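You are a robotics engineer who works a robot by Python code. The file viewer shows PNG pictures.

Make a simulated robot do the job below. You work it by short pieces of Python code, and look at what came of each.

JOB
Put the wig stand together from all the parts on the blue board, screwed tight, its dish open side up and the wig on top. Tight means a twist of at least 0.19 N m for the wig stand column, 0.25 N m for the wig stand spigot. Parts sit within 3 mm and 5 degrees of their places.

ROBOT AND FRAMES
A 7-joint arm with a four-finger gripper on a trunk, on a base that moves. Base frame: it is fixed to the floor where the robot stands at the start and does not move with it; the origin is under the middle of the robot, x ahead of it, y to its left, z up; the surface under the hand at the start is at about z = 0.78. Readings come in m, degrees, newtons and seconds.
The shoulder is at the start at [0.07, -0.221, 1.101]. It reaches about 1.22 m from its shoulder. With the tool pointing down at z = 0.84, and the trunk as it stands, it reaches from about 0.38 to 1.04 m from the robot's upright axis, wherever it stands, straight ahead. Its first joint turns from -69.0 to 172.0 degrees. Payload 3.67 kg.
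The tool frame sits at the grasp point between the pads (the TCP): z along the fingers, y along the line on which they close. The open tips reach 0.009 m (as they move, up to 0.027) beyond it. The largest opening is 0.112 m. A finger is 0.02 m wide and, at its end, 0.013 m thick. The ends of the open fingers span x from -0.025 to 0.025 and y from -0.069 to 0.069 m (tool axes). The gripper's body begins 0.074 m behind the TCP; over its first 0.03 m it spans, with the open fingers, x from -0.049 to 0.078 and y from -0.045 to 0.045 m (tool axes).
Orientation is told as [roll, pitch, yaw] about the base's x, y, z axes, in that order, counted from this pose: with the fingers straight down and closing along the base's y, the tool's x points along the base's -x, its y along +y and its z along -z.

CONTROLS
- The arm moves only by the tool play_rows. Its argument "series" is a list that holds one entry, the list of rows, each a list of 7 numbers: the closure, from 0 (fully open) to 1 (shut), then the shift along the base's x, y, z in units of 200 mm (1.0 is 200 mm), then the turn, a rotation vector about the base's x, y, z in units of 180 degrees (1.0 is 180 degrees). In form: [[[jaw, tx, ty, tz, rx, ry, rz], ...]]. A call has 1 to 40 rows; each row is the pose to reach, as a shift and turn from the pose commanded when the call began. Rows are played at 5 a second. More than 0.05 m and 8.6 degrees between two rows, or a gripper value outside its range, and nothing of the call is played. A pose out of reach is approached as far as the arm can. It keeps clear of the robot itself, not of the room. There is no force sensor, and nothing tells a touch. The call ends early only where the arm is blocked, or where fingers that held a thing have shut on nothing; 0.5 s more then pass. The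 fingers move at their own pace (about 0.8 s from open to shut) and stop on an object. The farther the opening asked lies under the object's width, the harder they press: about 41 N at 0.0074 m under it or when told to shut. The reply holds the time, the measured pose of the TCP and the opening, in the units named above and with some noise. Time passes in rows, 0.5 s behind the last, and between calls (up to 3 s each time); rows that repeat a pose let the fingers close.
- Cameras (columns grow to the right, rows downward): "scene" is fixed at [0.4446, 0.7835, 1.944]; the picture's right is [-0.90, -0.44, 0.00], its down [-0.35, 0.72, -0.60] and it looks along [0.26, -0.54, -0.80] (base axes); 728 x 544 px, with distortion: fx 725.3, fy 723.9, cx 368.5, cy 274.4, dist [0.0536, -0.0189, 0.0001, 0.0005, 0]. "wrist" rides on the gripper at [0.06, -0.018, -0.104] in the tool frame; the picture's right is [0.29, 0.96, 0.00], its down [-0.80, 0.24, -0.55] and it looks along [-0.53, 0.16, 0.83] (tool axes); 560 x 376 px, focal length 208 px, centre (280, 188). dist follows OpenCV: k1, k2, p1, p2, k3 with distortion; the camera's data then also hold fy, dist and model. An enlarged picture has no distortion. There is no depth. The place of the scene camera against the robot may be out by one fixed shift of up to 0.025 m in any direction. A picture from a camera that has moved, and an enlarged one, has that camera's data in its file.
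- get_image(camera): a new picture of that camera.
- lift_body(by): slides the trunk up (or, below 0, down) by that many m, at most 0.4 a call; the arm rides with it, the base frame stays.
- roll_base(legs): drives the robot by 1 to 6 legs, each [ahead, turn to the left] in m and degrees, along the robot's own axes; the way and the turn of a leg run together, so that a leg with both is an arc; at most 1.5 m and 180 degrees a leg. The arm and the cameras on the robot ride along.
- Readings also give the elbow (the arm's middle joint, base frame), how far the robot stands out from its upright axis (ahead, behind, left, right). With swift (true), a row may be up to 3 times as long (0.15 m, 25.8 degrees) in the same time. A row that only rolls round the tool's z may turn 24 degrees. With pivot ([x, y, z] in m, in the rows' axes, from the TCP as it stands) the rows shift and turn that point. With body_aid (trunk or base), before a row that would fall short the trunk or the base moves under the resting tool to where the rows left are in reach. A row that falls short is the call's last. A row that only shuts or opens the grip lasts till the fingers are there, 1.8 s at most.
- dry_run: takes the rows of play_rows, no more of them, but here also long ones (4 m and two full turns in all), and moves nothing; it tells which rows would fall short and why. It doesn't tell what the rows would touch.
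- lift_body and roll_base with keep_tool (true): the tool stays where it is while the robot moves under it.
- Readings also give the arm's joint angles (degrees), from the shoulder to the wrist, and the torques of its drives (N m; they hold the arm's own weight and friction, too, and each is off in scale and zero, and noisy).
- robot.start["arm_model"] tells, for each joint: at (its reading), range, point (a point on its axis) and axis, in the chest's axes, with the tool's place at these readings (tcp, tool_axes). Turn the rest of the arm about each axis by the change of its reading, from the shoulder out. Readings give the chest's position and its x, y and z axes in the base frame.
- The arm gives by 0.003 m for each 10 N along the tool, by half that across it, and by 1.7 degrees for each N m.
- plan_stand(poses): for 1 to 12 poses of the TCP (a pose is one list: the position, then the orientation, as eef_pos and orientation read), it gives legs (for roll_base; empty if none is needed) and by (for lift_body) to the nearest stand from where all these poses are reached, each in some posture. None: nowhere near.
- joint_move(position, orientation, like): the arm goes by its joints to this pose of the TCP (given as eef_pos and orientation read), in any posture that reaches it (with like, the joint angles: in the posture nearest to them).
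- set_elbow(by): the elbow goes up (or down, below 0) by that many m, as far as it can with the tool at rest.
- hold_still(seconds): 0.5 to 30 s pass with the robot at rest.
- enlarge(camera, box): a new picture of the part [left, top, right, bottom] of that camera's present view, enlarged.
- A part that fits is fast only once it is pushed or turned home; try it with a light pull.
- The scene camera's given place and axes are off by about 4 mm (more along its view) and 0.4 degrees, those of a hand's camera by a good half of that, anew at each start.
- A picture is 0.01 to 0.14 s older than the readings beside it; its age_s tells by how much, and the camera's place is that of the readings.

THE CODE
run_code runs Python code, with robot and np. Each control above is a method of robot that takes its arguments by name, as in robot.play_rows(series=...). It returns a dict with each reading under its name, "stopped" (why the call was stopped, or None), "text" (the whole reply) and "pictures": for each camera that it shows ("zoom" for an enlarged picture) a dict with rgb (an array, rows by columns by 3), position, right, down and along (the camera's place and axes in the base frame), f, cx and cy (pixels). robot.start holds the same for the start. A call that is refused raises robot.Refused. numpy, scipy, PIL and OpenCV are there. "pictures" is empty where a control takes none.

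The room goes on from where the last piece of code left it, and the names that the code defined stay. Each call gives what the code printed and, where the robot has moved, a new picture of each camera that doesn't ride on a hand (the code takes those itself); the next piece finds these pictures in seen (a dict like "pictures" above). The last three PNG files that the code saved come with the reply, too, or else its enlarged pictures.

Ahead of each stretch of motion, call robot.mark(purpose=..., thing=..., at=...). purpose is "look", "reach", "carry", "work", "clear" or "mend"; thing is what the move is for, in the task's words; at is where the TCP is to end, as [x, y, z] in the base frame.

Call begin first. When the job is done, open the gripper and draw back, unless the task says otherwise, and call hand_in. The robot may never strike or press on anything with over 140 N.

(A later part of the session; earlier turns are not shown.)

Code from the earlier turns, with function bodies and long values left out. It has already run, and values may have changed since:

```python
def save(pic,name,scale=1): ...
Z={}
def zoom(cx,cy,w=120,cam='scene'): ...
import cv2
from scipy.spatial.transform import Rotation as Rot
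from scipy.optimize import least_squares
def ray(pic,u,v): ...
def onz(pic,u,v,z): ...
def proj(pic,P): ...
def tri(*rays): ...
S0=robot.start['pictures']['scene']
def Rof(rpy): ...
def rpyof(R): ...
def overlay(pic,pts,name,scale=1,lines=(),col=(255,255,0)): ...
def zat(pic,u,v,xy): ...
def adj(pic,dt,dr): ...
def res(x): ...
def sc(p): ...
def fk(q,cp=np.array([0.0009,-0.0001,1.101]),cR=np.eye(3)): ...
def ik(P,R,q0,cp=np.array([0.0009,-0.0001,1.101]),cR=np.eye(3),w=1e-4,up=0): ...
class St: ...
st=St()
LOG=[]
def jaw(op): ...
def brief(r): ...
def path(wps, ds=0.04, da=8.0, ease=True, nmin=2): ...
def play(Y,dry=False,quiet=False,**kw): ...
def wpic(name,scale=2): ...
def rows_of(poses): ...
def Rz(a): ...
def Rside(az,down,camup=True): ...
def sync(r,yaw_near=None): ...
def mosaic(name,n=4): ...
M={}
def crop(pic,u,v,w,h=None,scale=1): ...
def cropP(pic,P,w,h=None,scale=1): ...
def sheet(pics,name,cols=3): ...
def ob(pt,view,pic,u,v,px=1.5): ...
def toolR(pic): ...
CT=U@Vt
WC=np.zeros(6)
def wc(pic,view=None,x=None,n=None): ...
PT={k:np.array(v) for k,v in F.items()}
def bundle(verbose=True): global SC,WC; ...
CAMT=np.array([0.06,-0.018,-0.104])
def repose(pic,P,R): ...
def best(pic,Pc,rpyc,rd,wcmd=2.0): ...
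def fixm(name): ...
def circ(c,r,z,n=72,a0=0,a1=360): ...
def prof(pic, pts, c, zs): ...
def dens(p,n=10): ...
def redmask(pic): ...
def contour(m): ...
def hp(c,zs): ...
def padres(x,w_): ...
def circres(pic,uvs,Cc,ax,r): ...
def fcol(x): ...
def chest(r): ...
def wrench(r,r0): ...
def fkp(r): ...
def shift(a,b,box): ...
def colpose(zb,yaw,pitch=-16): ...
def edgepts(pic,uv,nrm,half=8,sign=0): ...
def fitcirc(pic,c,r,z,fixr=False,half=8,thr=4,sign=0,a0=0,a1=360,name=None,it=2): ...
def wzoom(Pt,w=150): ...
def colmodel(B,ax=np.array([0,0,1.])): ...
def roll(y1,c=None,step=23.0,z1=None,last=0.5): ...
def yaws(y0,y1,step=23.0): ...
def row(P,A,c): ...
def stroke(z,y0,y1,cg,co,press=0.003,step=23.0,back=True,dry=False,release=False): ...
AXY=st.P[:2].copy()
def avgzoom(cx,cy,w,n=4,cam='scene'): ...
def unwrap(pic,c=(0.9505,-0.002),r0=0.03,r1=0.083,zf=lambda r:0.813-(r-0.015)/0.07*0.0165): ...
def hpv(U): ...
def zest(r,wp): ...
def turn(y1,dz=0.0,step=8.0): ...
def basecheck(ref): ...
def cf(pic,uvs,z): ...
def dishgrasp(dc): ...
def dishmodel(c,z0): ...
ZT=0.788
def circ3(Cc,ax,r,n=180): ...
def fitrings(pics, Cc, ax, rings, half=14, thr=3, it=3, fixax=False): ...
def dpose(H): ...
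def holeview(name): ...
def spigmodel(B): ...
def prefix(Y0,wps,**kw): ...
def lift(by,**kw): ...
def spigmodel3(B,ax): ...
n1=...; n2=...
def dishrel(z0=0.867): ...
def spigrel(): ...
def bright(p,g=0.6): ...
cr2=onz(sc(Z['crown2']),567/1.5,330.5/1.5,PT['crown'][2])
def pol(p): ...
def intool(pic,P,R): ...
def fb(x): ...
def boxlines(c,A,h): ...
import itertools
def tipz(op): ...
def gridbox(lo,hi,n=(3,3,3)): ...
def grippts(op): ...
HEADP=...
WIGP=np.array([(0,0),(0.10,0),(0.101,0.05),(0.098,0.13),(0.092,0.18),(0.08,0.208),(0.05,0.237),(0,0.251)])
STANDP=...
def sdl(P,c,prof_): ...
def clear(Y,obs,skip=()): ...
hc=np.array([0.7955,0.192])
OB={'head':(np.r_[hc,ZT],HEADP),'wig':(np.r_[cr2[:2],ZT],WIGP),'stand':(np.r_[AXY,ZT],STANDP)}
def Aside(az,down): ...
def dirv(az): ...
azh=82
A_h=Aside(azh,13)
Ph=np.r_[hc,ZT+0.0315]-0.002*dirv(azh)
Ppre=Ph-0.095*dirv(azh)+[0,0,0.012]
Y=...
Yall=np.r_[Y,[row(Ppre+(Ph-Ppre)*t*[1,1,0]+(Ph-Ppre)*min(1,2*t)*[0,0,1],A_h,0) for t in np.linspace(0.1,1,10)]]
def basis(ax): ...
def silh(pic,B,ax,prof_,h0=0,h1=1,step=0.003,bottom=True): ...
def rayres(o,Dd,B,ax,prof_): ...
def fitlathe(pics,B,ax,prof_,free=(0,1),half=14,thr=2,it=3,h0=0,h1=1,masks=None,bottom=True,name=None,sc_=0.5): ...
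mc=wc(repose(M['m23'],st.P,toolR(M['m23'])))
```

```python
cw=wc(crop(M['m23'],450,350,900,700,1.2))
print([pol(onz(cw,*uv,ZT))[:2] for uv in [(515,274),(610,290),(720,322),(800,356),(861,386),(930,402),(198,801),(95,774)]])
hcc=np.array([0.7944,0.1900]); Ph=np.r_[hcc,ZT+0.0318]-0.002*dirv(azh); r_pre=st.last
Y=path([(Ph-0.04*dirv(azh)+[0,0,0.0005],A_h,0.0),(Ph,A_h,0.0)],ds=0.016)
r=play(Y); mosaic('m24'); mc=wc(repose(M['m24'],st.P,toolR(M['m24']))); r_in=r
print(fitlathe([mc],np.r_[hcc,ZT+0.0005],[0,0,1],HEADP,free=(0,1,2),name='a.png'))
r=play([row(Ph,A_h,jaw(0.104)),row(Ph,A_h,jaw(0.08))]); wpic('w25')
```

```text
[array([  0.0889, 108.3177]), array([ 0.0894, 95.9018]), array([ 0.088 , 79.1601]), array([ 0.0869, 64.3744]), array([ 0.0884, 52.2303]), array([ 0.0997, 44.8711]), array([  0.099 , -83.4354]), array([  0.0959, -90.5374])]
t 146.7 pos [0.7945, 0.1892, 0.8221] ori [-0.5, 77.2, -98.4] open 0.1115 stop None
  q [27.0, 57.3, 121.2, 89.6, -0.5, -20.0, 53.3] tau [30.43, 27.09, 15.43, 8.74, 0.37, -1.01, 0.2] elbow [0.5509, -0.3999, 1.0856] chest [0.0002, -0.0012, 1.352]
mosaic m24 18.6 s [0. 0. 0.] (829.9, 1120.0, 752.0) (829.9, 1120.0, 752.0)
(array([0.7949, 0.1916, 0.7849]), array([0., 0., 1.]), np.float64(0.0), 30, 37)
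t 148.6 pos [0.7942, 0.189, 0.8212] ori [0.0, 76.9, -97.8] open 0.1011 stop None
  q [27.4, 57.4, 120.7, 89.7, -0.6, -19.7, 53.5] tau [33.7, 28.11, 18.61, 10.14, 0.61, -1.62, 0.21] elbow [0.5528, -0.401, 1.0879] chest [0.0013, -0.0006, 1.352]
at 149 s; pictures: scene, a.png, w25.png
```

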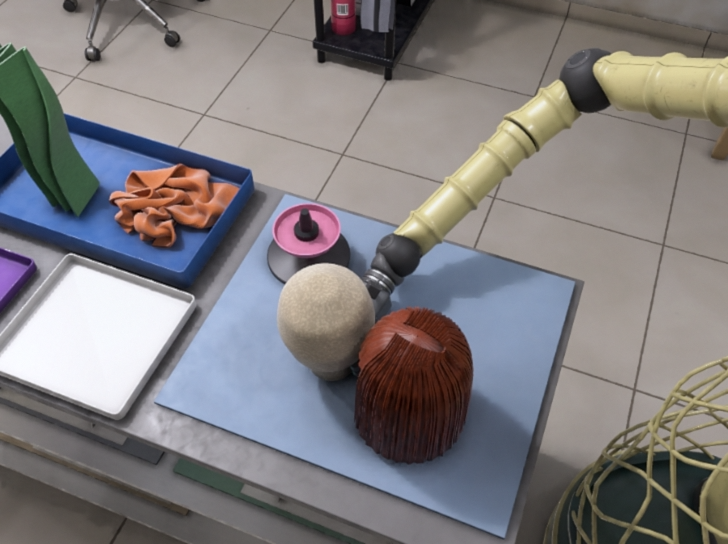

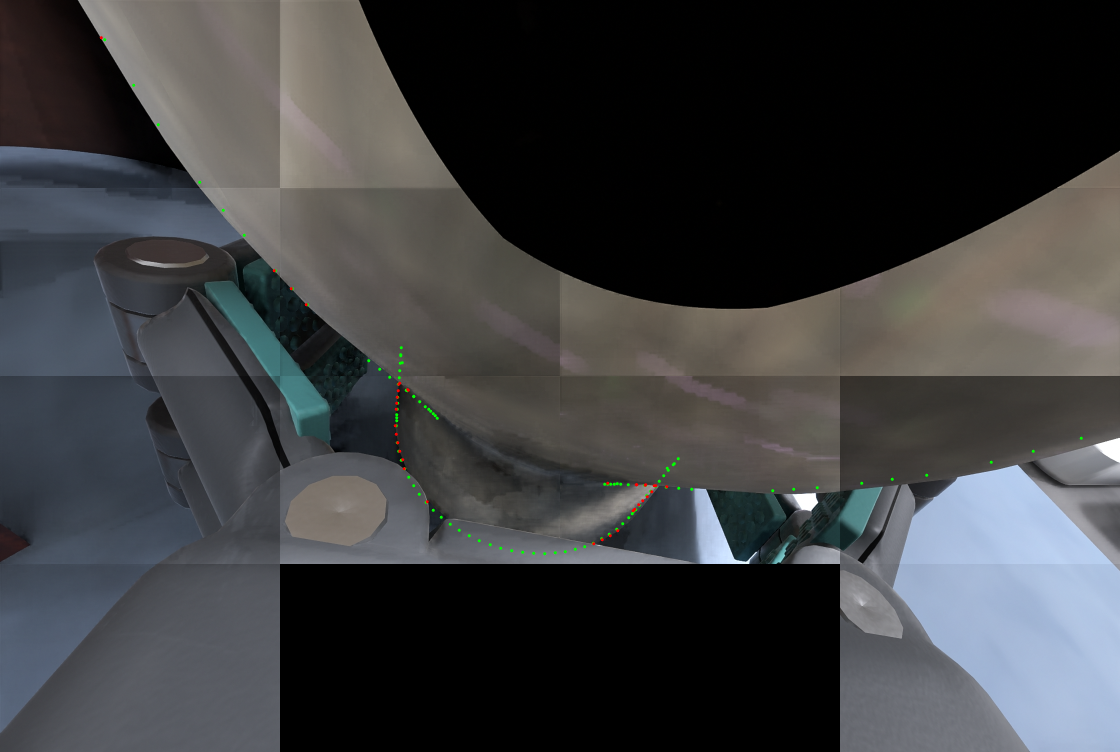

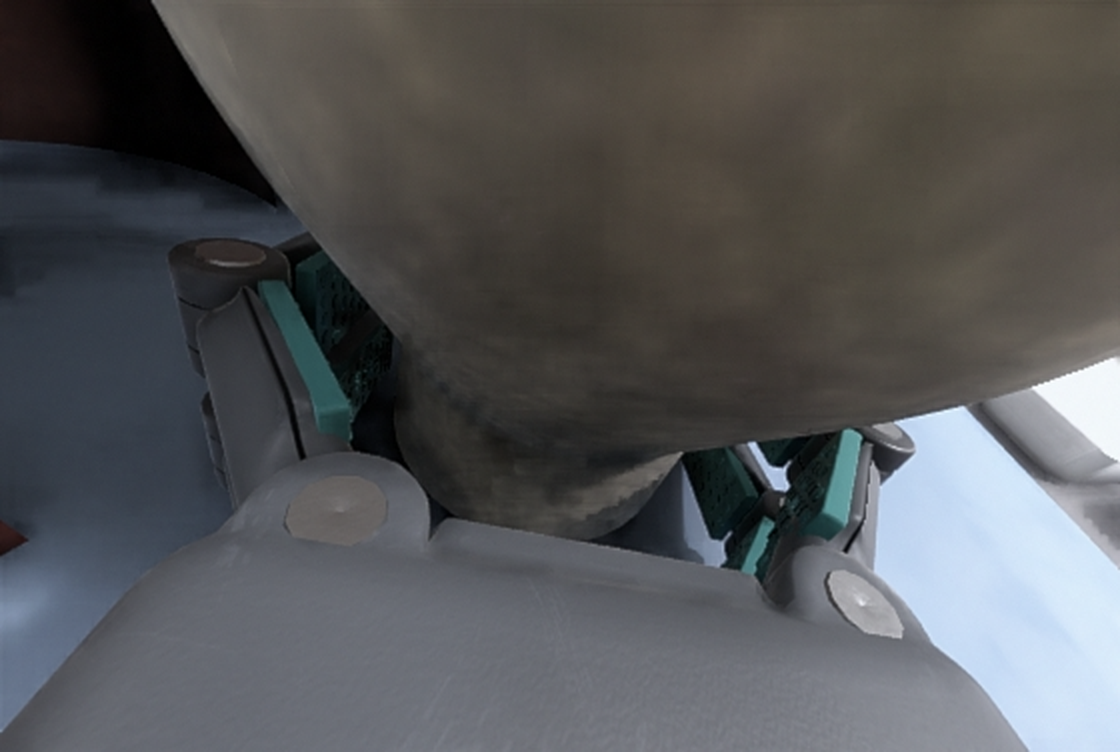

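```python
def gam(p,g=0.5): return bright(p,g)
def headfit(name,B0,ax0,uvc,free=(0,1,2,3,4),half=40):
    a=zoom(280,140,560,'wrist') if False else robot.get_image(camera='wrist')['pictures']['wrist']
    P_,R_=best(a,st.P+OFF,st.rpy,st.last,1.0); a=wc(repose(a,P_,R_)); a=gam(crop(a,280,188,560,376,2),0.7)
    b=sc(zoom(*uvc,210)); return a,b,P_,R_
OFF=np.array([0.0004,0.001,0.001])
a,b,P25,R25=headfit('x',None,None,(326,318)); save(b,'b.png',1.5); print(wrench(st.last,r_in))
def manual(picpts,B,ax,prof_,free=(0,1,2,3,4),prior=None):
    data=[(np.array(p['position']),np.array([ray(p,*uv)[1] for uv in e])) for p,e in picpts]; A=basis(ax); free=list(free)
    def un(x):
        v=np.zeros(6);v[free]=x; return B+v[:3]*1e-3,Rot.from_rotvec(A@np.r_[v[3:5],0]*1e-2).apply(ax)
    s=least_squares(lambda x:np.concatenate([rayres(o,d,*un(x),prof_) for o,d in data])*1e3,np.zeros(len(free)),loss='soft_l1'); print(s.fun.round(1)); return un(s.x)
B1,ax1=manual([(a,[(153,0),(200,80),(275,195),(330,265),(398,335),(397,400),(560,541),(620,527),(655,495),(680,457),(780,438),(900,420),(1000,395),(1118,355)])],np.r_[hc,ZT],np.array([0,0,1.])); print(B1,ax1)
B1,ax1,_,n1,n2=fitlathe([a,b],B1,ax1,HEADP,free=(0,1,2,3,4),half=10,thr=1.5,name='a.png',h1=0.21); print(B1,ax1,n1,n2,np.degrees(np.arccos(ax1[2])))
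print('in hand',R25.T@(B1-P25),R25.T@ax1)
```

```text
(array([-0.1,  1. , -5.3]), array([ 3.27,  1.02,  3.18,  1.4 ,  0.24, -0.61,  0.01]))
Traceback (most recent call last):
  File "code63", line 14, in <module>
    B1,ax1=manual([(a,[(153,0),(200,80),(275,195),(330,265),(398,335),(397,400),(560,541),(620,527),(655,495),(680,457),(780,438),(900,420),(1000,395),(1118,355)])],np.r_[hc,ZT],np.array([0,0,1.])); print(B1,ax1)
           ~~~~~~^^^^^^^^^^^^^^^^^^^^^^^^^^^^^^^^^^^^^^^^^^^^^^^^^^^^^^^^^^^^^^^^^^^^^^^^^^^^^^^^^^^^^^^^^^^^^^^^^^^^^^^^^^^^^^^^^^^^^^^^^^^^^^^^^^^^^^^^^^^^^^^^^^^^^^^^^^^^^^^^^^^^^^^^^^^^^^^^^^^^
TypeError: manual() missing 1 required positional argument: 'prof_'
at 149 s; pictures: b.png
```

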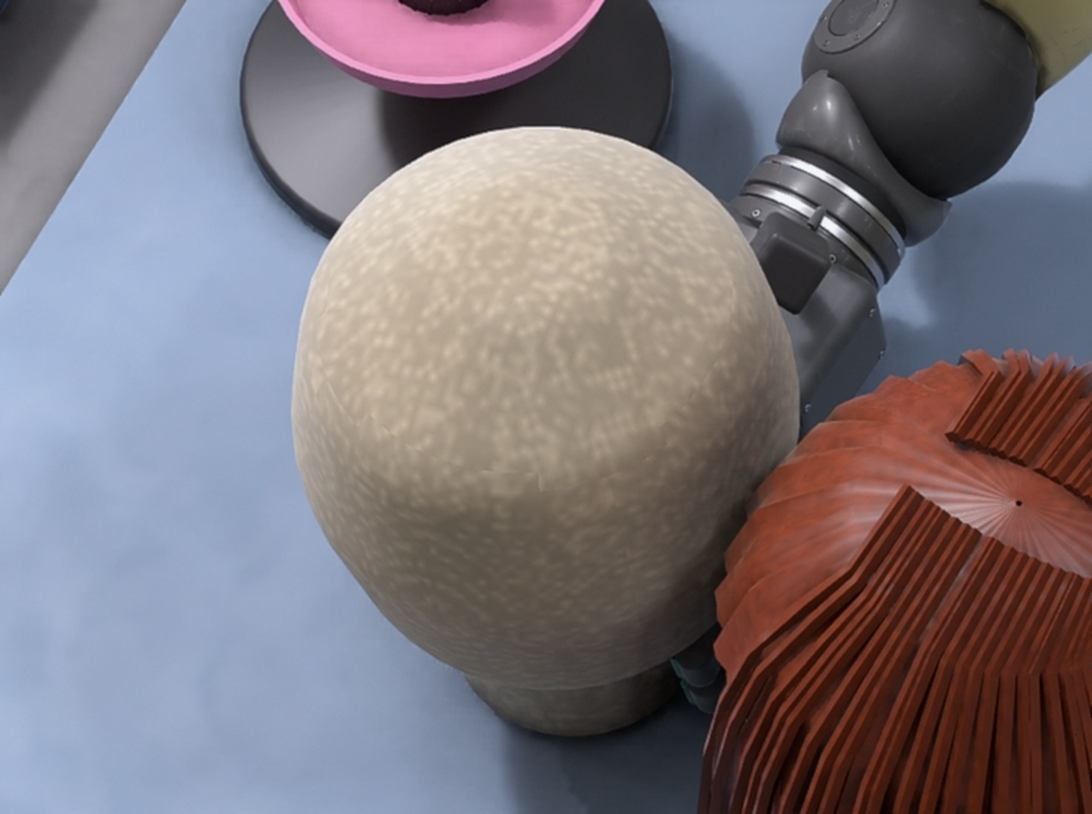

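```python
eb=np.array([(540,127),(440,148),(350,215),(305,300),(292,410),(325,535),(410,640),(470,690),(510,723),(570,737),(630,723),(620,143),(700,187),(755,260),(797,380)])/1.5
ea=[(153,0),(200,80),(275,195),(330,265),(398,335),(397,400),(620,527),(655,495),(680,457),(780,438),(900,420),(1000,395),(1118,355)]
B1,ax1=manual([(a,ea),(b,eb)],np.r_[hc,ZT],np.array([0,0,1.]),HEADP); print(B1,ax1)
B1,ax1,_,n1,n2=fitlathe([a,b],B1,ax1,HEADP,free=(0,1,2,3,4),half=8,thr=1.5,name='a.png',h1=0.205); print(B1,ax1,n1,n2,np.degrees(np.arccos(ax1[2])))
print('in hand',R25.T@(B1-P25),R25.T@ax1)
print('scene only before',fitlathe([sc(Z['head'])],np.r_[hc,ZT],[0,0,1],HEADP,free=(0,1,3,4),half=6,thr=1.5,h1=0.205))
```

```text
[ 0.6  0.8  0.9  1.2  0.   0.3 -0.2  0.7 -0.3 -0.3 -0.2 -0.2 -0.3  0.8  0.8  0.3 -0.1  0.5  0.9  0.4  0.5  0.3 -0.1 -0.9  0.1 -0.4 -0.4  0.9]
[0.7954 0.1914 0.7918] [0.0123 0.0517 0.9986]
[0.795  0.1911 0.792 ] [0.0137 0.055  0.9984] 114 167 3.24858218108248
in hand [-0.028   0.0003  0.0089] [ 0.9849  0.0066 -0.173 ]
scene only before (array([0.7966, 0.1909, 0.788 ]), array([-0.0104,  0.008 ,  0.9999]), np.float64(0.0), 59, 112)
at 149 s; pictures: none, as the robot has not moved
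```

```python
robot.mark(purpose='carry',thing='wig stand head',at=np.r_[AXY,0.91].round(4).tolist())
ch_=st.c; A_h2=Aside(azh,9.5)
Y=path([(st.P+[0.002,-0.0005,0.008],Aside(azh,11.5),ch_),(st.P+[0.014,-0.004,0.022],A_h2,ch_)],ds=0.007)
r=play(Y); print(wrench(r,r_in))
Bt=R25.T@(B1-P25); At=R25.T@ax1
def headnow(Bt,At,half=16,name='a.png'):
    uvc=proj(sc(S0),st.P+st.R@(Bt+0.12*At))
    a,b,P_,R_=headfit('x',None,None,uvc)
    B,ax,_,n1,n2=fitlathe([a,b],P_+R_@Bt,R_@At,HEADP,free=(0,1,2,3,4),half=half,thr=1.5,name=name,h1=0.205,it=4)
    print('head',B,ax,n1,n2,'tilt %.1f'%np.degrees(np.arccos(ax[2])),'in hand',R_.T@(B-P_),R_.T@ax); return B,ax,R_.T@(B-P_),R_.T@ax,a,b
B2,ax2,Bt2,At2,a,b=headnow(Bt,At,name='hf1.png')
```

```text
t 150.3 pos [0.8077, 0.1843, 0.8437] ori [0.8, 80.4, -97.0] open 0.0898 stop None
  q [25.5, 57.2, 125.0, 89.0, -0.4, -22.9, 53.1] tau [34.35, 28.53, 19.1, 11.47, 0.9, -1.8, 0.24] elbow [0.5467, -0.4027, 1.0799] chest [0.0012, -0.0007, 1.3515]
(array([ 0.1,  0.5, -6.7]), array([ 3.92,  1.44,  3.67,  2.73,  0.53, -0.79,  0.04]))
head [0.8068 0.1904 0.8157] [ 0.0264 -0.042   0.9988] 63 101 tilt 2.8 in hand [-0.0261 -0.0019  0.0104] [ 0.9783  0.0338 -0.2044]
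at 150 s; pictures: scene
```

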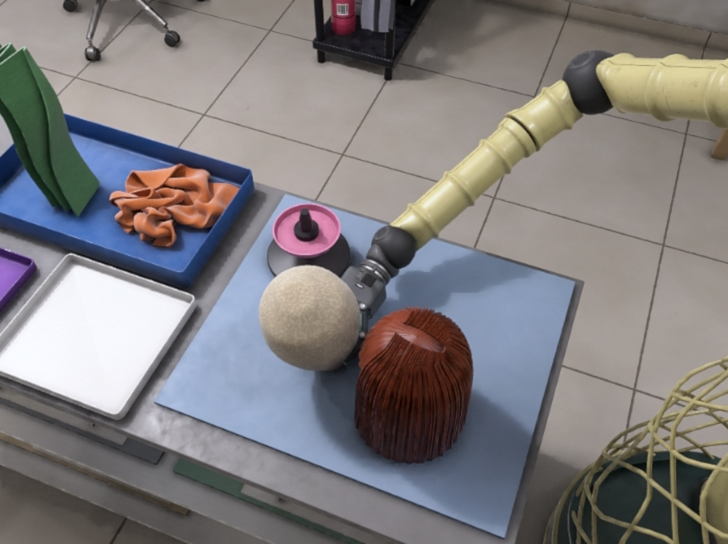

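```python
save(a,'ha.png'); save(b,'hb.png',1.5)
```

```text
at 150 s; pictures: ha.png, hb.png
```

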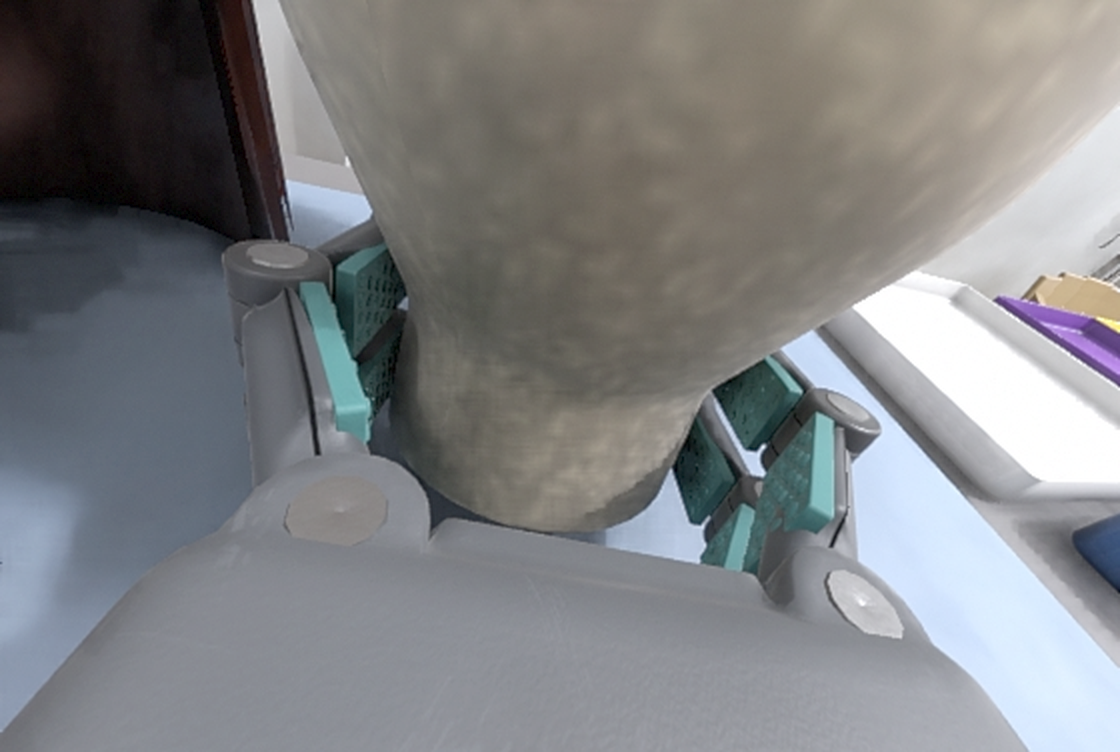

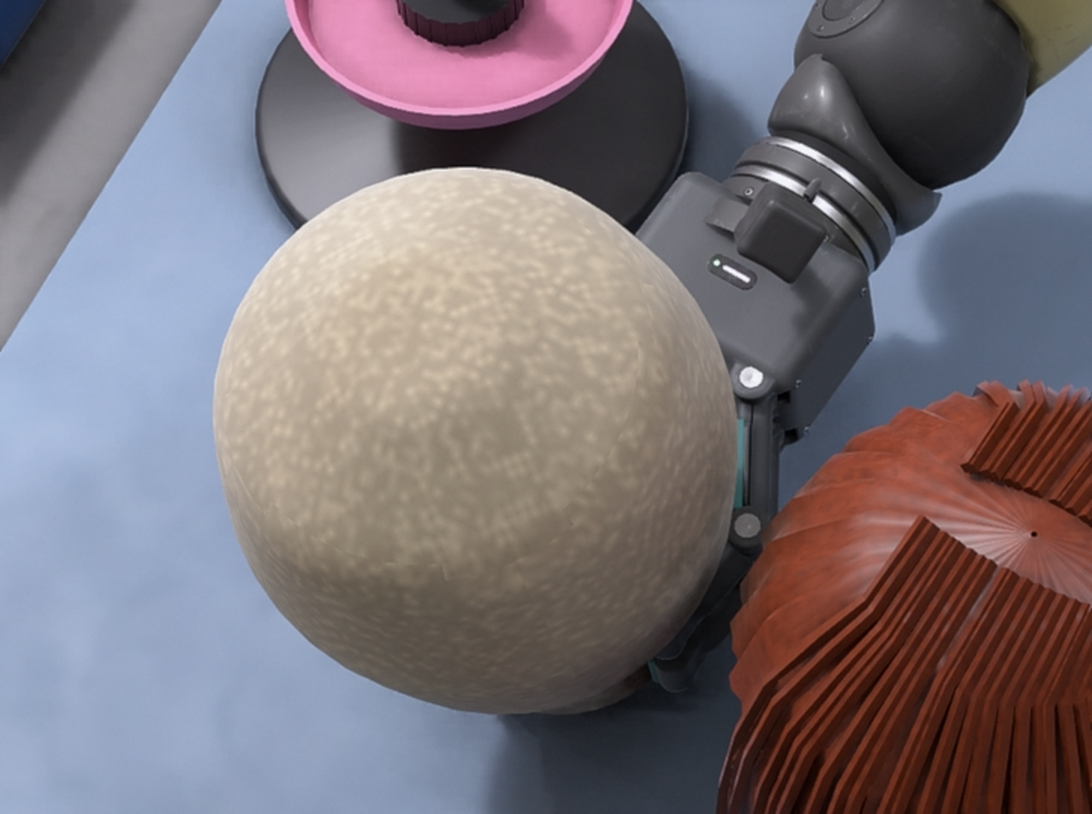

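```python
ea=[(281,0),(310,72),(345,145),(372,212),(405,290),(390,415),(415,475),(480,516),(560,532),(625,521),(658,490),(690,430),(715,388),(810,331),(915,270),(1010,205),(1118,105)]
eb=np.array([(465,167),(380,181),(300,228),(240,305),(214,400),(228,490),(272,590),(340,662),(420,702),(495,714),(590,703),(650,660),(715,570),(737,440),(715,335),(635,237),(550,183)])/1.5
B2,ax2=manual([(a,ea),(b,eb)],B2,np.array([0.03,0.2,0.979]),HEADP); print(B2,ax2)
_,_,P_,R_=headfit('x',None,None,(310,318))
B2,ax2,Bt2,At2,a,b=headnow(R_.T@(B2-P_),R_.T@ax2,half=8,name='hf2.png')
```

```text
[ 0.6  0.3  0.1  0.6  0.8 -0.   0.8  0.3 -0.1  0.7  1.5  1.6  0.2 -0.4 -0.9 -0.9 -1.4 -0.3  3.1  2.6 -0.   0.2 -0.9 -0.1  1.9  1.7  2.6 -5.7 -7.1  2.1  0.5
  0.5 -1.8 -2. ]
[0.8074 0.187  0.8133] [0.0436 0.2233 0.9734]
head [0.8075 0.184  0.8144] [0.0335 0.2563 0.9657] 135 184 tilt 15.1 in hand [-0.0284 -0.0003  0.0044] [ 0.9953 -0.0002  0.0934]
at 150 s; pictures: none, as the robot has not moved
```

View /workdir/runs/start0/hf2.png

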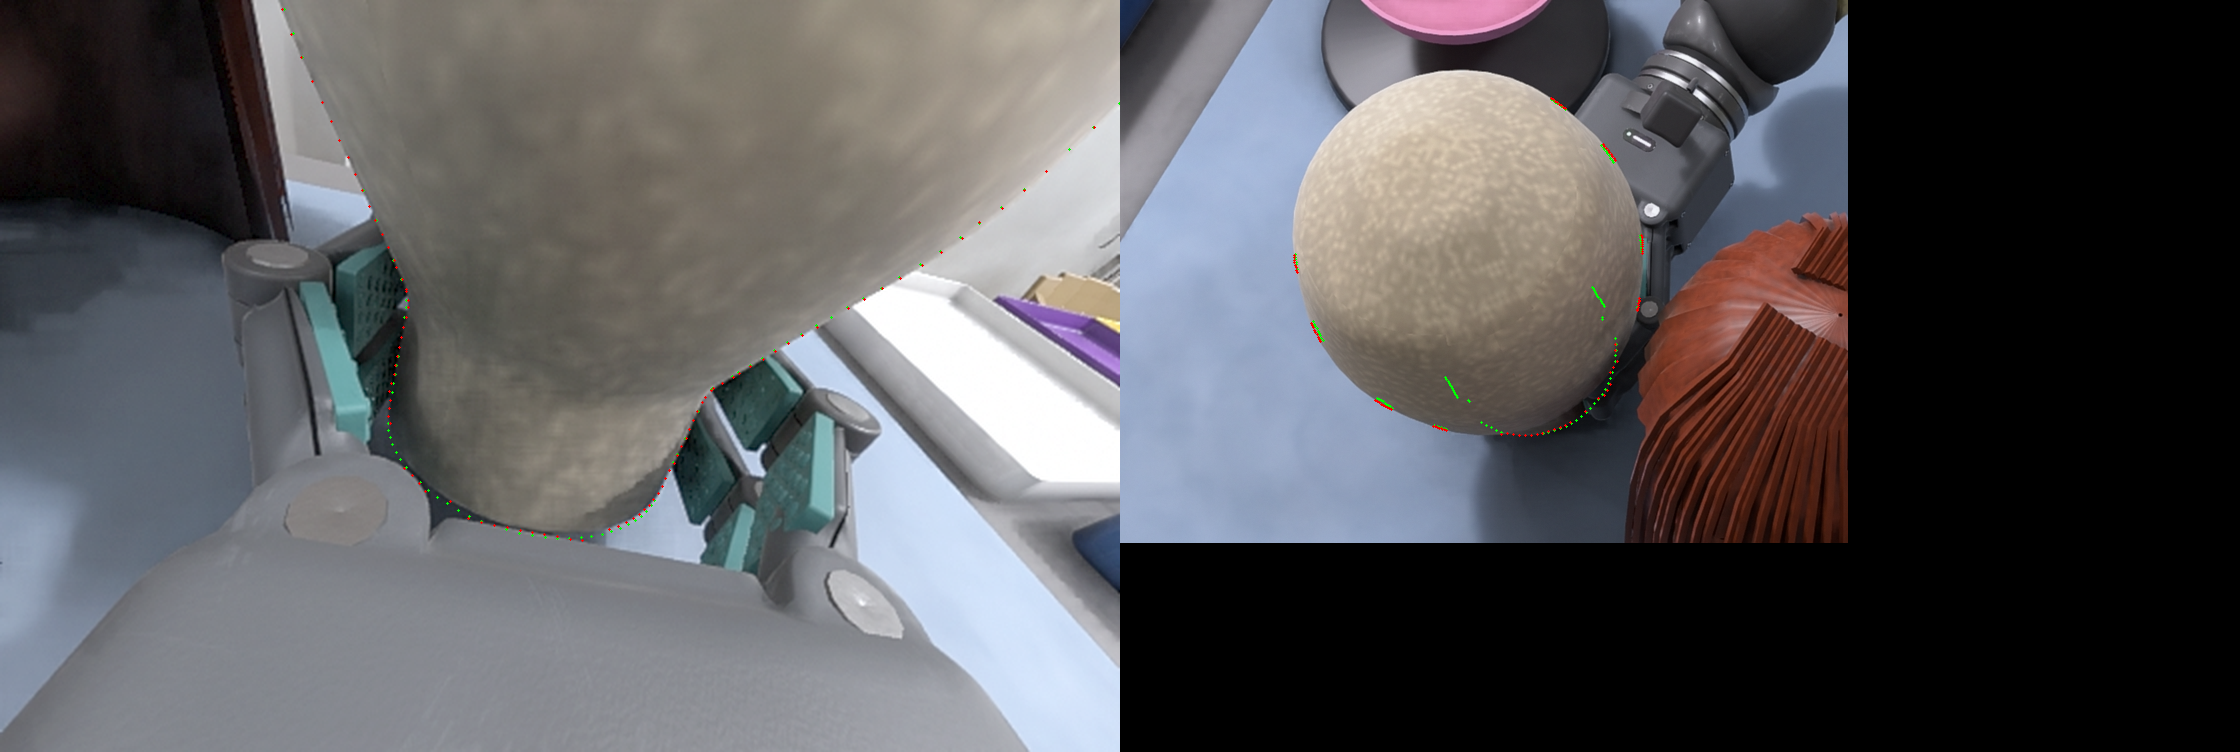

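```python
A_h3=Aside(azh,-4.5)
Y=path([(st.P+[0.002,-0.004,0.022],Aside(azh,4),ch_),(st.P+[0.006,-0.012,0.055],A_h3,ch_)],ds=0.012,da=2.5)
clear(Y,{k:OB[k] for k in('wig','stand')}); r=play(Y,dry=True)
if 'every row' in r['text']:
    r=play(Y)
    B3,ax3,Bt3,At3,a,b=headnow(Bt2,At2,half=12,name='hf3.png'); save(a,'ha.png')
```

```text
{'wig': (0.0246, 'prox-', 0), 'stand': (0.0493, 'body', 7), 'table': (0.0221, 'box', 0)}
8 rows; every row is in reach
t 152.3 pos [0.8133, 0.1721, 0.8967] ori [-178.5, 85.3, 83.7] open 0.0898 stop None
  q [23.1, 57.3, 128.4, 88.6, 17.1, -34.0, 37.8] tau [33.86, 30.84, 19.51, 11.24, 0.92, -2.43, 0.17] elbow [0.5377, -0.4131, 1.0777] chest [0.001, -0.0014, 1.3495]
head [0.815  0.1789 0.8702] [-0.0068  0.029   0.9992] 156 193 tilt 2.3 in hand [-0.0273  0.      0.0047] [ 0.9938 -0.0131  0.1075]
at 152 s; pictures: scene, ha.png
```

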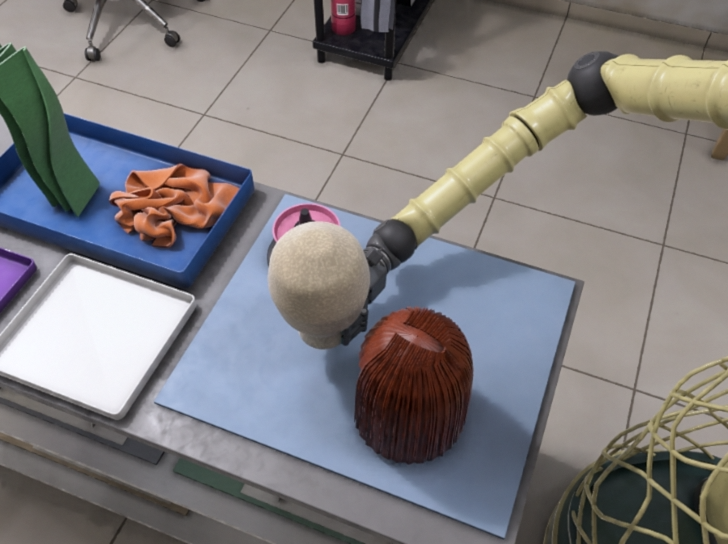

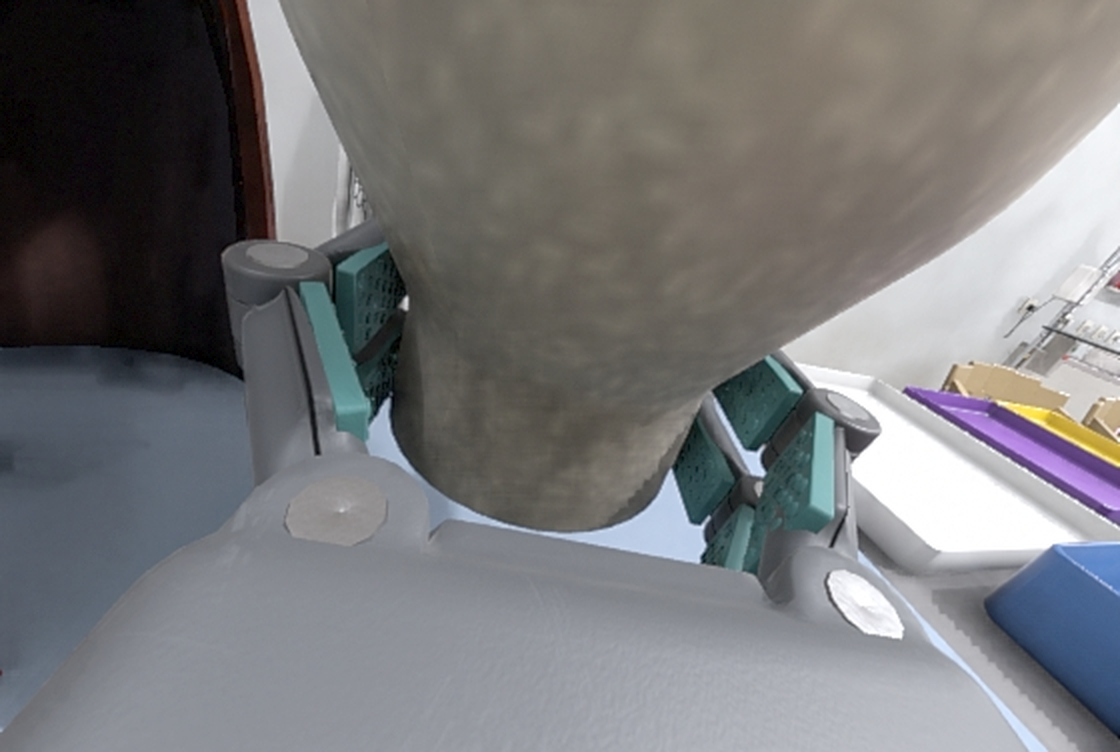

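```python
mosaic('m26'); print(fixm('m26'),st.P)
mt=wc(repose(gam(M['m26'],0.7),np.zeros(3),np.eye(3)))
Bt4,At4,dr,n1,n2=fitlathe([mt],Bt3,At3/np.linalg.norm(At3),HEADP,free=(0,1,2,3,4),half=10,thr=1.5,h1=0.205); print(Bt4,At4,n1,n2)
BtH=(Bt3+Bt4)/2; AtH=(At3+At4)/2; AtH[1]*=0.5; AtH/=np.linalg.norm(AtH); al=-np.degrees(np.arcsin(AtH[2])); print(BtH,AtH,al)
A_h4=Aside(azh,al); Rh4=Rof(A_h4)
def hpose(zb,xy=None): return np.r_[AXY if xy is None else xy,zb]-Rh4@BtH
Y=path([(hpose(0.945,(0.84,0.15)),A_h4,ch_),(hpose(0.965,(0.915,0.05)),A_h4,ch_),(hpose(0.940),A_h4,ch_)],ds=0.022)
clear(Y,{k:OB[k] for k in('wig','stand')}); r=play(Y,dry=True)
if 'every row' in r['text']:
    r=play(Y)
    B5,ax5,Bt5,At5,a,b=headnow(BtH,AtH,half=8,name='hf5.png'); save(a,'ha.png'); save(b,'hb.png',1.3)
```

```text
mosaic m26 14.2 s [0. 0. 0.] (829.9, 1120.0, 752.0) (829.9, 1120.0, 752.0)
(array([0.814 , 0.1718, 0.8967]), array([-178.517 ,   85.4317,   83.5612])) [0.8141 0.172  0.8968]
[-0.0263 -0.0003  0.0049] [ 0.9971 -0.0076  0.0756] 78 78
[-0.0268 -0.0001  0.0048] [ 0.9958 -0.0052  0.0916] -5.253136813206708
{'wig': (0.0368, 'prox-', 0), 'stand': (0.0299, 'body', 8), 'table': (0.0538, 'ball', 0)}
15 rows; every row is in reach
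t 156.4 pos [0.9481, -0.0047, 0.9676] ori [-178.5, 84.7, 83.6] open 0.0898 stop None
  q [31.7, 68.9, 122.5, 76.6, 17.4, -51.7, 50.0] tau [32.76, 38.68, 20.82, 5.51, 1.81, -1.94, 0.18] elbow [0.5594, -0.4596, 1.1776] chest [0.0116, -0.0138, 1.3528]
head [0.9494 0.0004 0.9413] [-0.0162  0.0228  0.9996] 163 212 tilt 1.6 in hand [-0.0269 -0.0001  0.0043] [ 0.9935 -0.0216  0.1114]
at 156 s; pictures: scene, ha.png, hb.png
```

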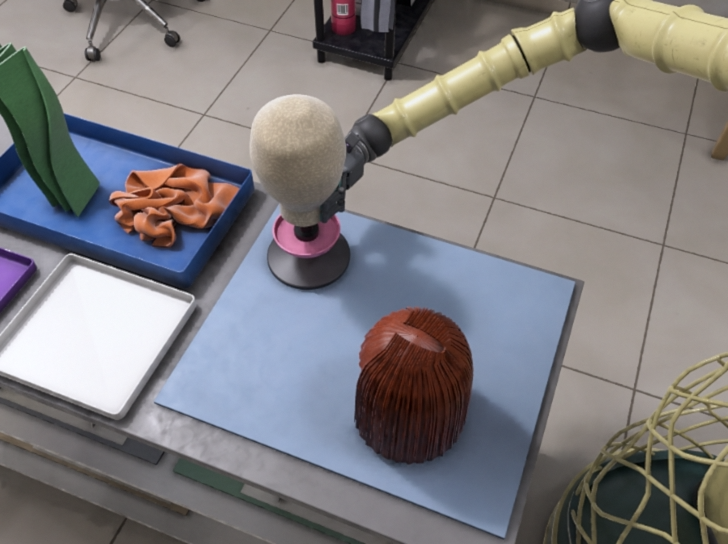

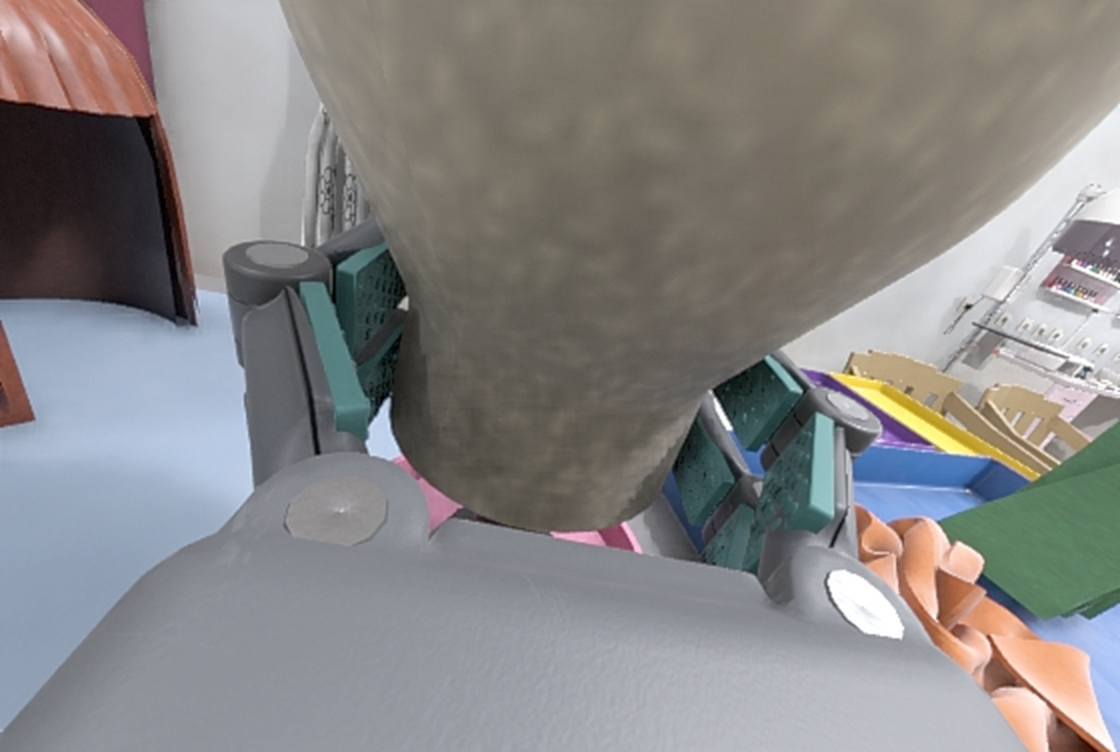

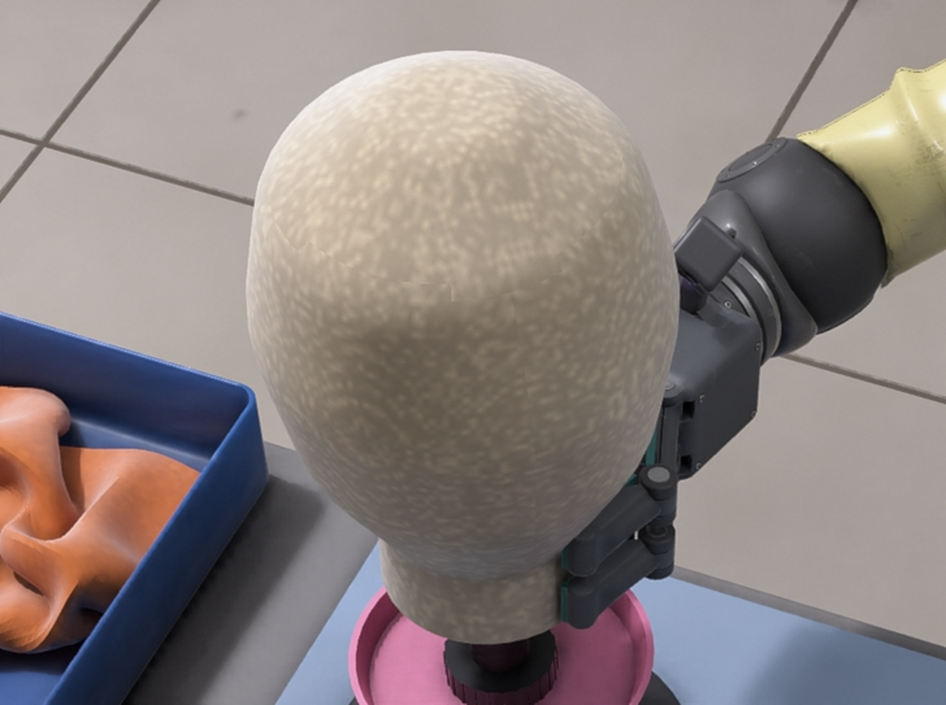

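```python
for l in LOG[-8:]:
    d=l[3]; print(d['clock'],d['robot x, y, heading'],d['chest position'],d['chest axes'][2],d['stands out'])
mosaic('m27'); print(fixm('m27'),st.P)
zn=sc(zoom(303,215,122)); print(fitcirc(zn,AXY,0.0455,0.9405,fixr=True,a0=60,a1=165,half=6,name='n.png'))
print(fitrings([zn],np.r_[AXY,0.867],[0,0,1],[(0.066,0.012,1),(0.063,0.012,1)],half=4,fixax=True))
save(bright(crop(M['m27'],250,400,500,900,1.1),0.6),'w27.png')
```

```text
136.4 [0.0009, -0.0009, 34.6] [0.0, 0.0003, 1.3512] [0.0, -0.0004, 1.0] [0.869, 0.28, 0.3, 0.606]
137.4 [0.0009, -0.001, 34.6] [0.001, -0.0002, 1.3522] [0.0008, -0.0002, 1.0] [0.87, 0.28, 0.3, 0.606]
144.1 [0.0009, -0.001, 34.6] [0.0002, -0.0013, 1.352] [0.0005, -0.0005, 1.0] [0.761, 0.28, 0.3, 0.768]
146.7 [0.0009, -0.0009, 34.6] [0.0002, -0.0012, 1.352] [0.0005, -0.0005, 1.0] [0.821, 0.28, 0.3, 0.734]
148.6 [0.0009, -0.0009, 34.6] [0.0013, -0.0006, 1.352] [0.001, -0.0004, 1.0] [0.82, 0.28, 0.3, 0.735]
150.3 [0.0009, -0.0009, 34.6] [0.0012, -0.0007, 1.3515] [0.0009, -0.0004, 1.0] [0.827, 0.28, 0.3, 0.735]
152.3 [0.0009, -0.0009, 34.6] [0.001, -0.0014, 1.3495] [0.0011, -0.0004, 1.0] [0.824, 0.28, 0.3, 0.736]
156.4 [0.0009, -0.001, 34.6] [0.0116, -0.0138, 1.3528] [0.0077, -0.0099, 0.9999] [0.833, 0.28, 0.3, 0.797]
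mosaic m27 17.3 s [0. 0. 0.] (829.9, 1120.0, 752.0) (829.9, 1120.0, 752.0)
(array([ 0.9486, -0.0071,  0.9671]), array([-178.7528,   84.7646,   83.2984])) [ 0.9487 -0.0086  0.9662]
(array([0.9489, 0.0005]), 0.0455, 151)
(array([ 0.9502, -0.0023,  0.8652]), array([-0., -0.,  1.]), 235, 239)
at 156 s; pictures: n.png, w27.png
```

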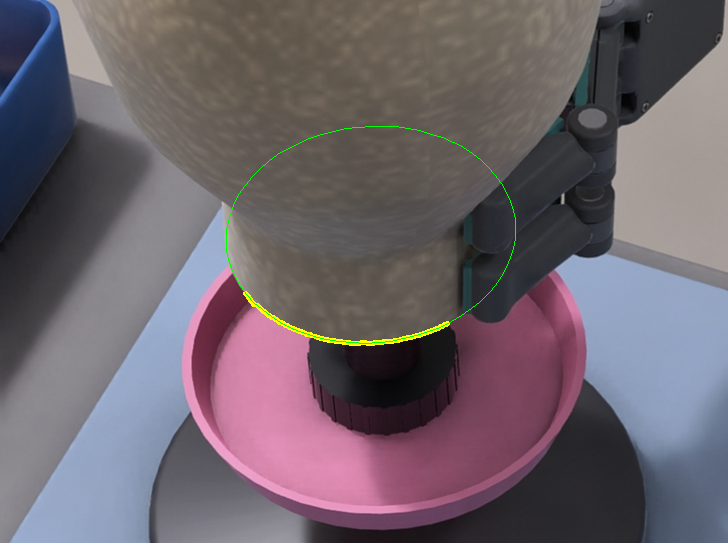

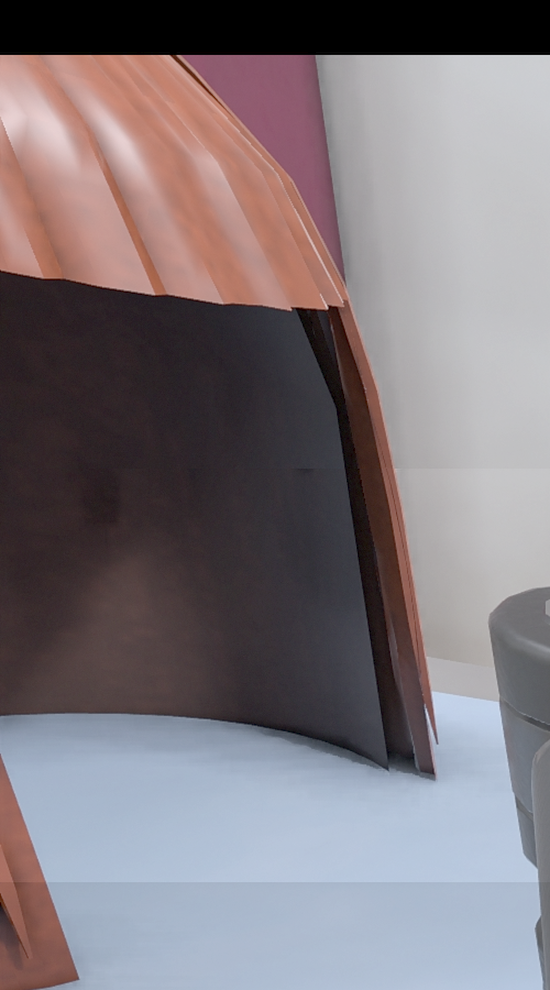

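```python
def hpose2(zb,az,xy=None):
    A=Aside(az,al-0.4); return row(np.r_[AXY if xy is None else xy,zb]-Rof(A)@BtH,A,ch_)
azp=45
Y=np.array([hpose2(0.940,a_,AXY+[0,-0.0008]) for a_ in yaws(82,azp,5.0)])
r=play(np.r_[Y,[hpose2(0.88,azp)]],dry=True)
if 'every row' in r['text']:
    r=play(Y); print(r['chest axes'][2])
    B5,ax5,Bt5,At5,a,b=headnow(BtH,AtH,half=8,name='hf5.png'); save(b,'hb.png',1.3)
    zn=sc(zoom(303,215,122)); print(fitcirc(zn,AXY,0.0455,0.9405,fixr=True,a0=45,a1=120,half=6,name='n.png'))
```

```text
10 rows; every row is in reach
t 159.2 pos [0.944, -0.0064, 0.9674] ori [-179.9, 84.6, 45.2] open 0.0898 stop None
  q [24.4, 72.9, 122.3, 95.6, 89.8, -36.6, -18.4] tau [29.94, 38.57, 21.0, 6.43, -0.69, -2.88, 0.16] elbow [0.5352, -0.4908, 1.195] chest [0.0008, -0.0007, 1.3512]
[0.0013, -0.0008, 1.0]
head [ 0.9498 -0.0016  0.9412] [-0.0145  0.0158  0.9998] 175 211 tilt 1.2 in hand [-0.0266  0.0001  0.0047] [ 0.9953 -0.0223  0.0946]
(array([ 0.9496, -0.0016]), 0.0455, 166)
at 159 s; pictures: scene, hb.png, n.png
```

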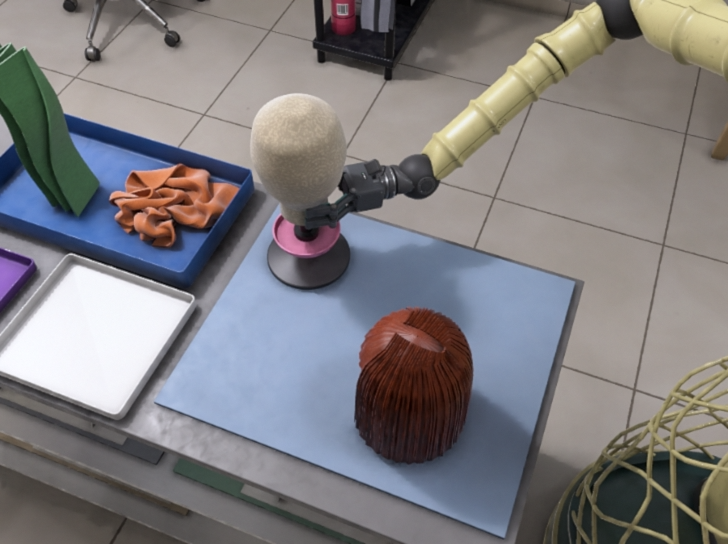

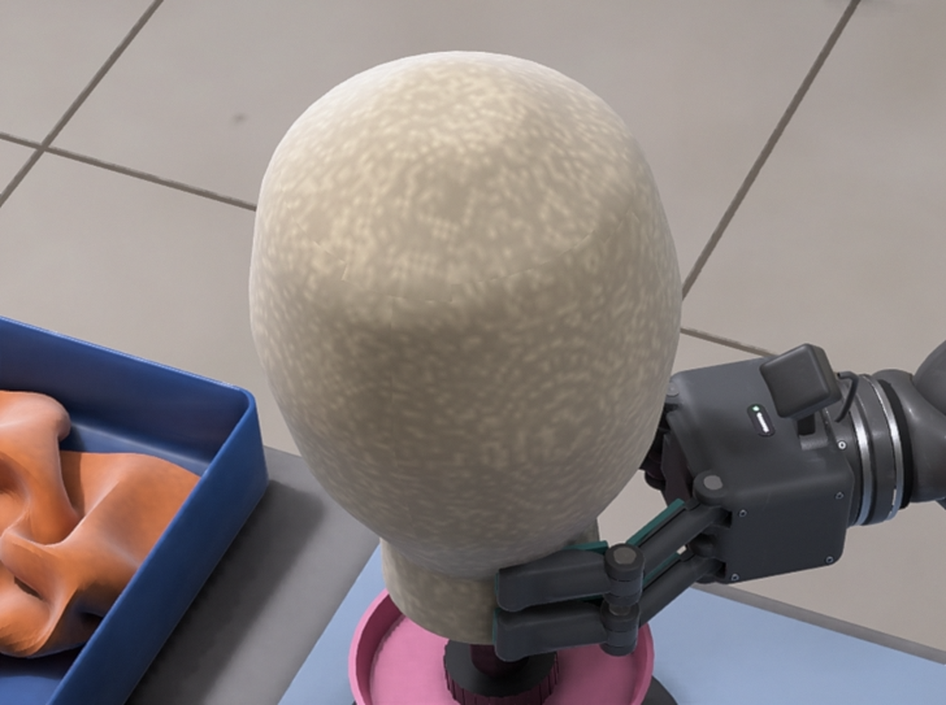

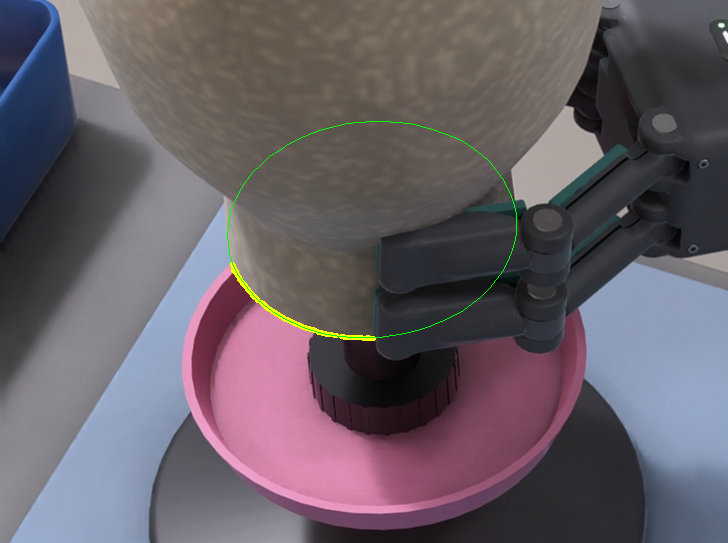

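```python
rfree=st.last; xyh=AXY+[0.0001,-0.0004]
r=play([hpose2(z,azp,xyh) for z in (0.936,0.931,0.926,0.921,0.918)]); Fv=wrench(r,rfree); print(Fv,st.P)
if abs(Fv[1][5])<0.7 and r['eef_pos'][2]-st.P[2]<0.003:
    r=play([hpose2(z,azp,xyh) for z in (0.913,0.907,0.901,0.895,0.889,0.885)]); print(wrench(r,rfree),st.P)
B5,ax5,Bt5,At5,a,b=headnow(BtH,AtH,half=8,name='hf5.png'); save(b,'hb.png',1.3)
zn=sc(zoom(306,245,122)); print(fitcirc(zn,PT['stud'],0.0846,0.7965,sign=1,a0=-20,a1=40,fixr=True,half=5))
```

```text
t 160.8 pos [0.944, -0.0065, 0.9449] ori [180.0, 84.6, 45.2] open 0.0898 stop None
  q [24.4, 71.4, 121.0, 93.5, 87.8, -37.7, -17.1] tau [29.83, 37.96, 20.51, 6.24, -0.56, -2.98, 0.11] elbow [0.5403, -0.4825, 1.1824] chest [0.0007, -0.0003, 1.3512]
(array([0.2, 0.8, 0. ]), array([-0.11, -0.61, -0.49, -0.19,  0.13, -0.1 , -0.05])) [ 0.9445 -0.0071  0.9442]
t 162.3 pos [0.944, -0.0063, 0.9129] ori [179.8, 84.6, 45.0] open 0.0898 stop None
  q [24.5, 69.1, 119.2, 90.2, 85.1, -39.5, -15.1] tau [30.37, 38.38, 19.9, 6.84, -0.61, -2.89, 0.12] elbow [0.5413, -0.4739, 1.1641] chest [0.0007, -0.0005, 1.3512]
(array([0.9, 0.5, 0.2]), array([ 0.43, -0.19, -1.1 ,  0.41,  0.08, -0.01, -0.04])) [ 0.9445 -0.0071  0.9112]
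head [ 0.9497 -0.001   0.8859] [-0.0124  0.011   0.9999] 158 229 tilt 0.9 in hand [-0.0271  0.0001  0.0046] [ 0.9954 -0.0165  0.0941]
(array([ 0.951 , -0.0015]), 0.0846, 131)
at 162 s; pictures: scene, hb.png
```

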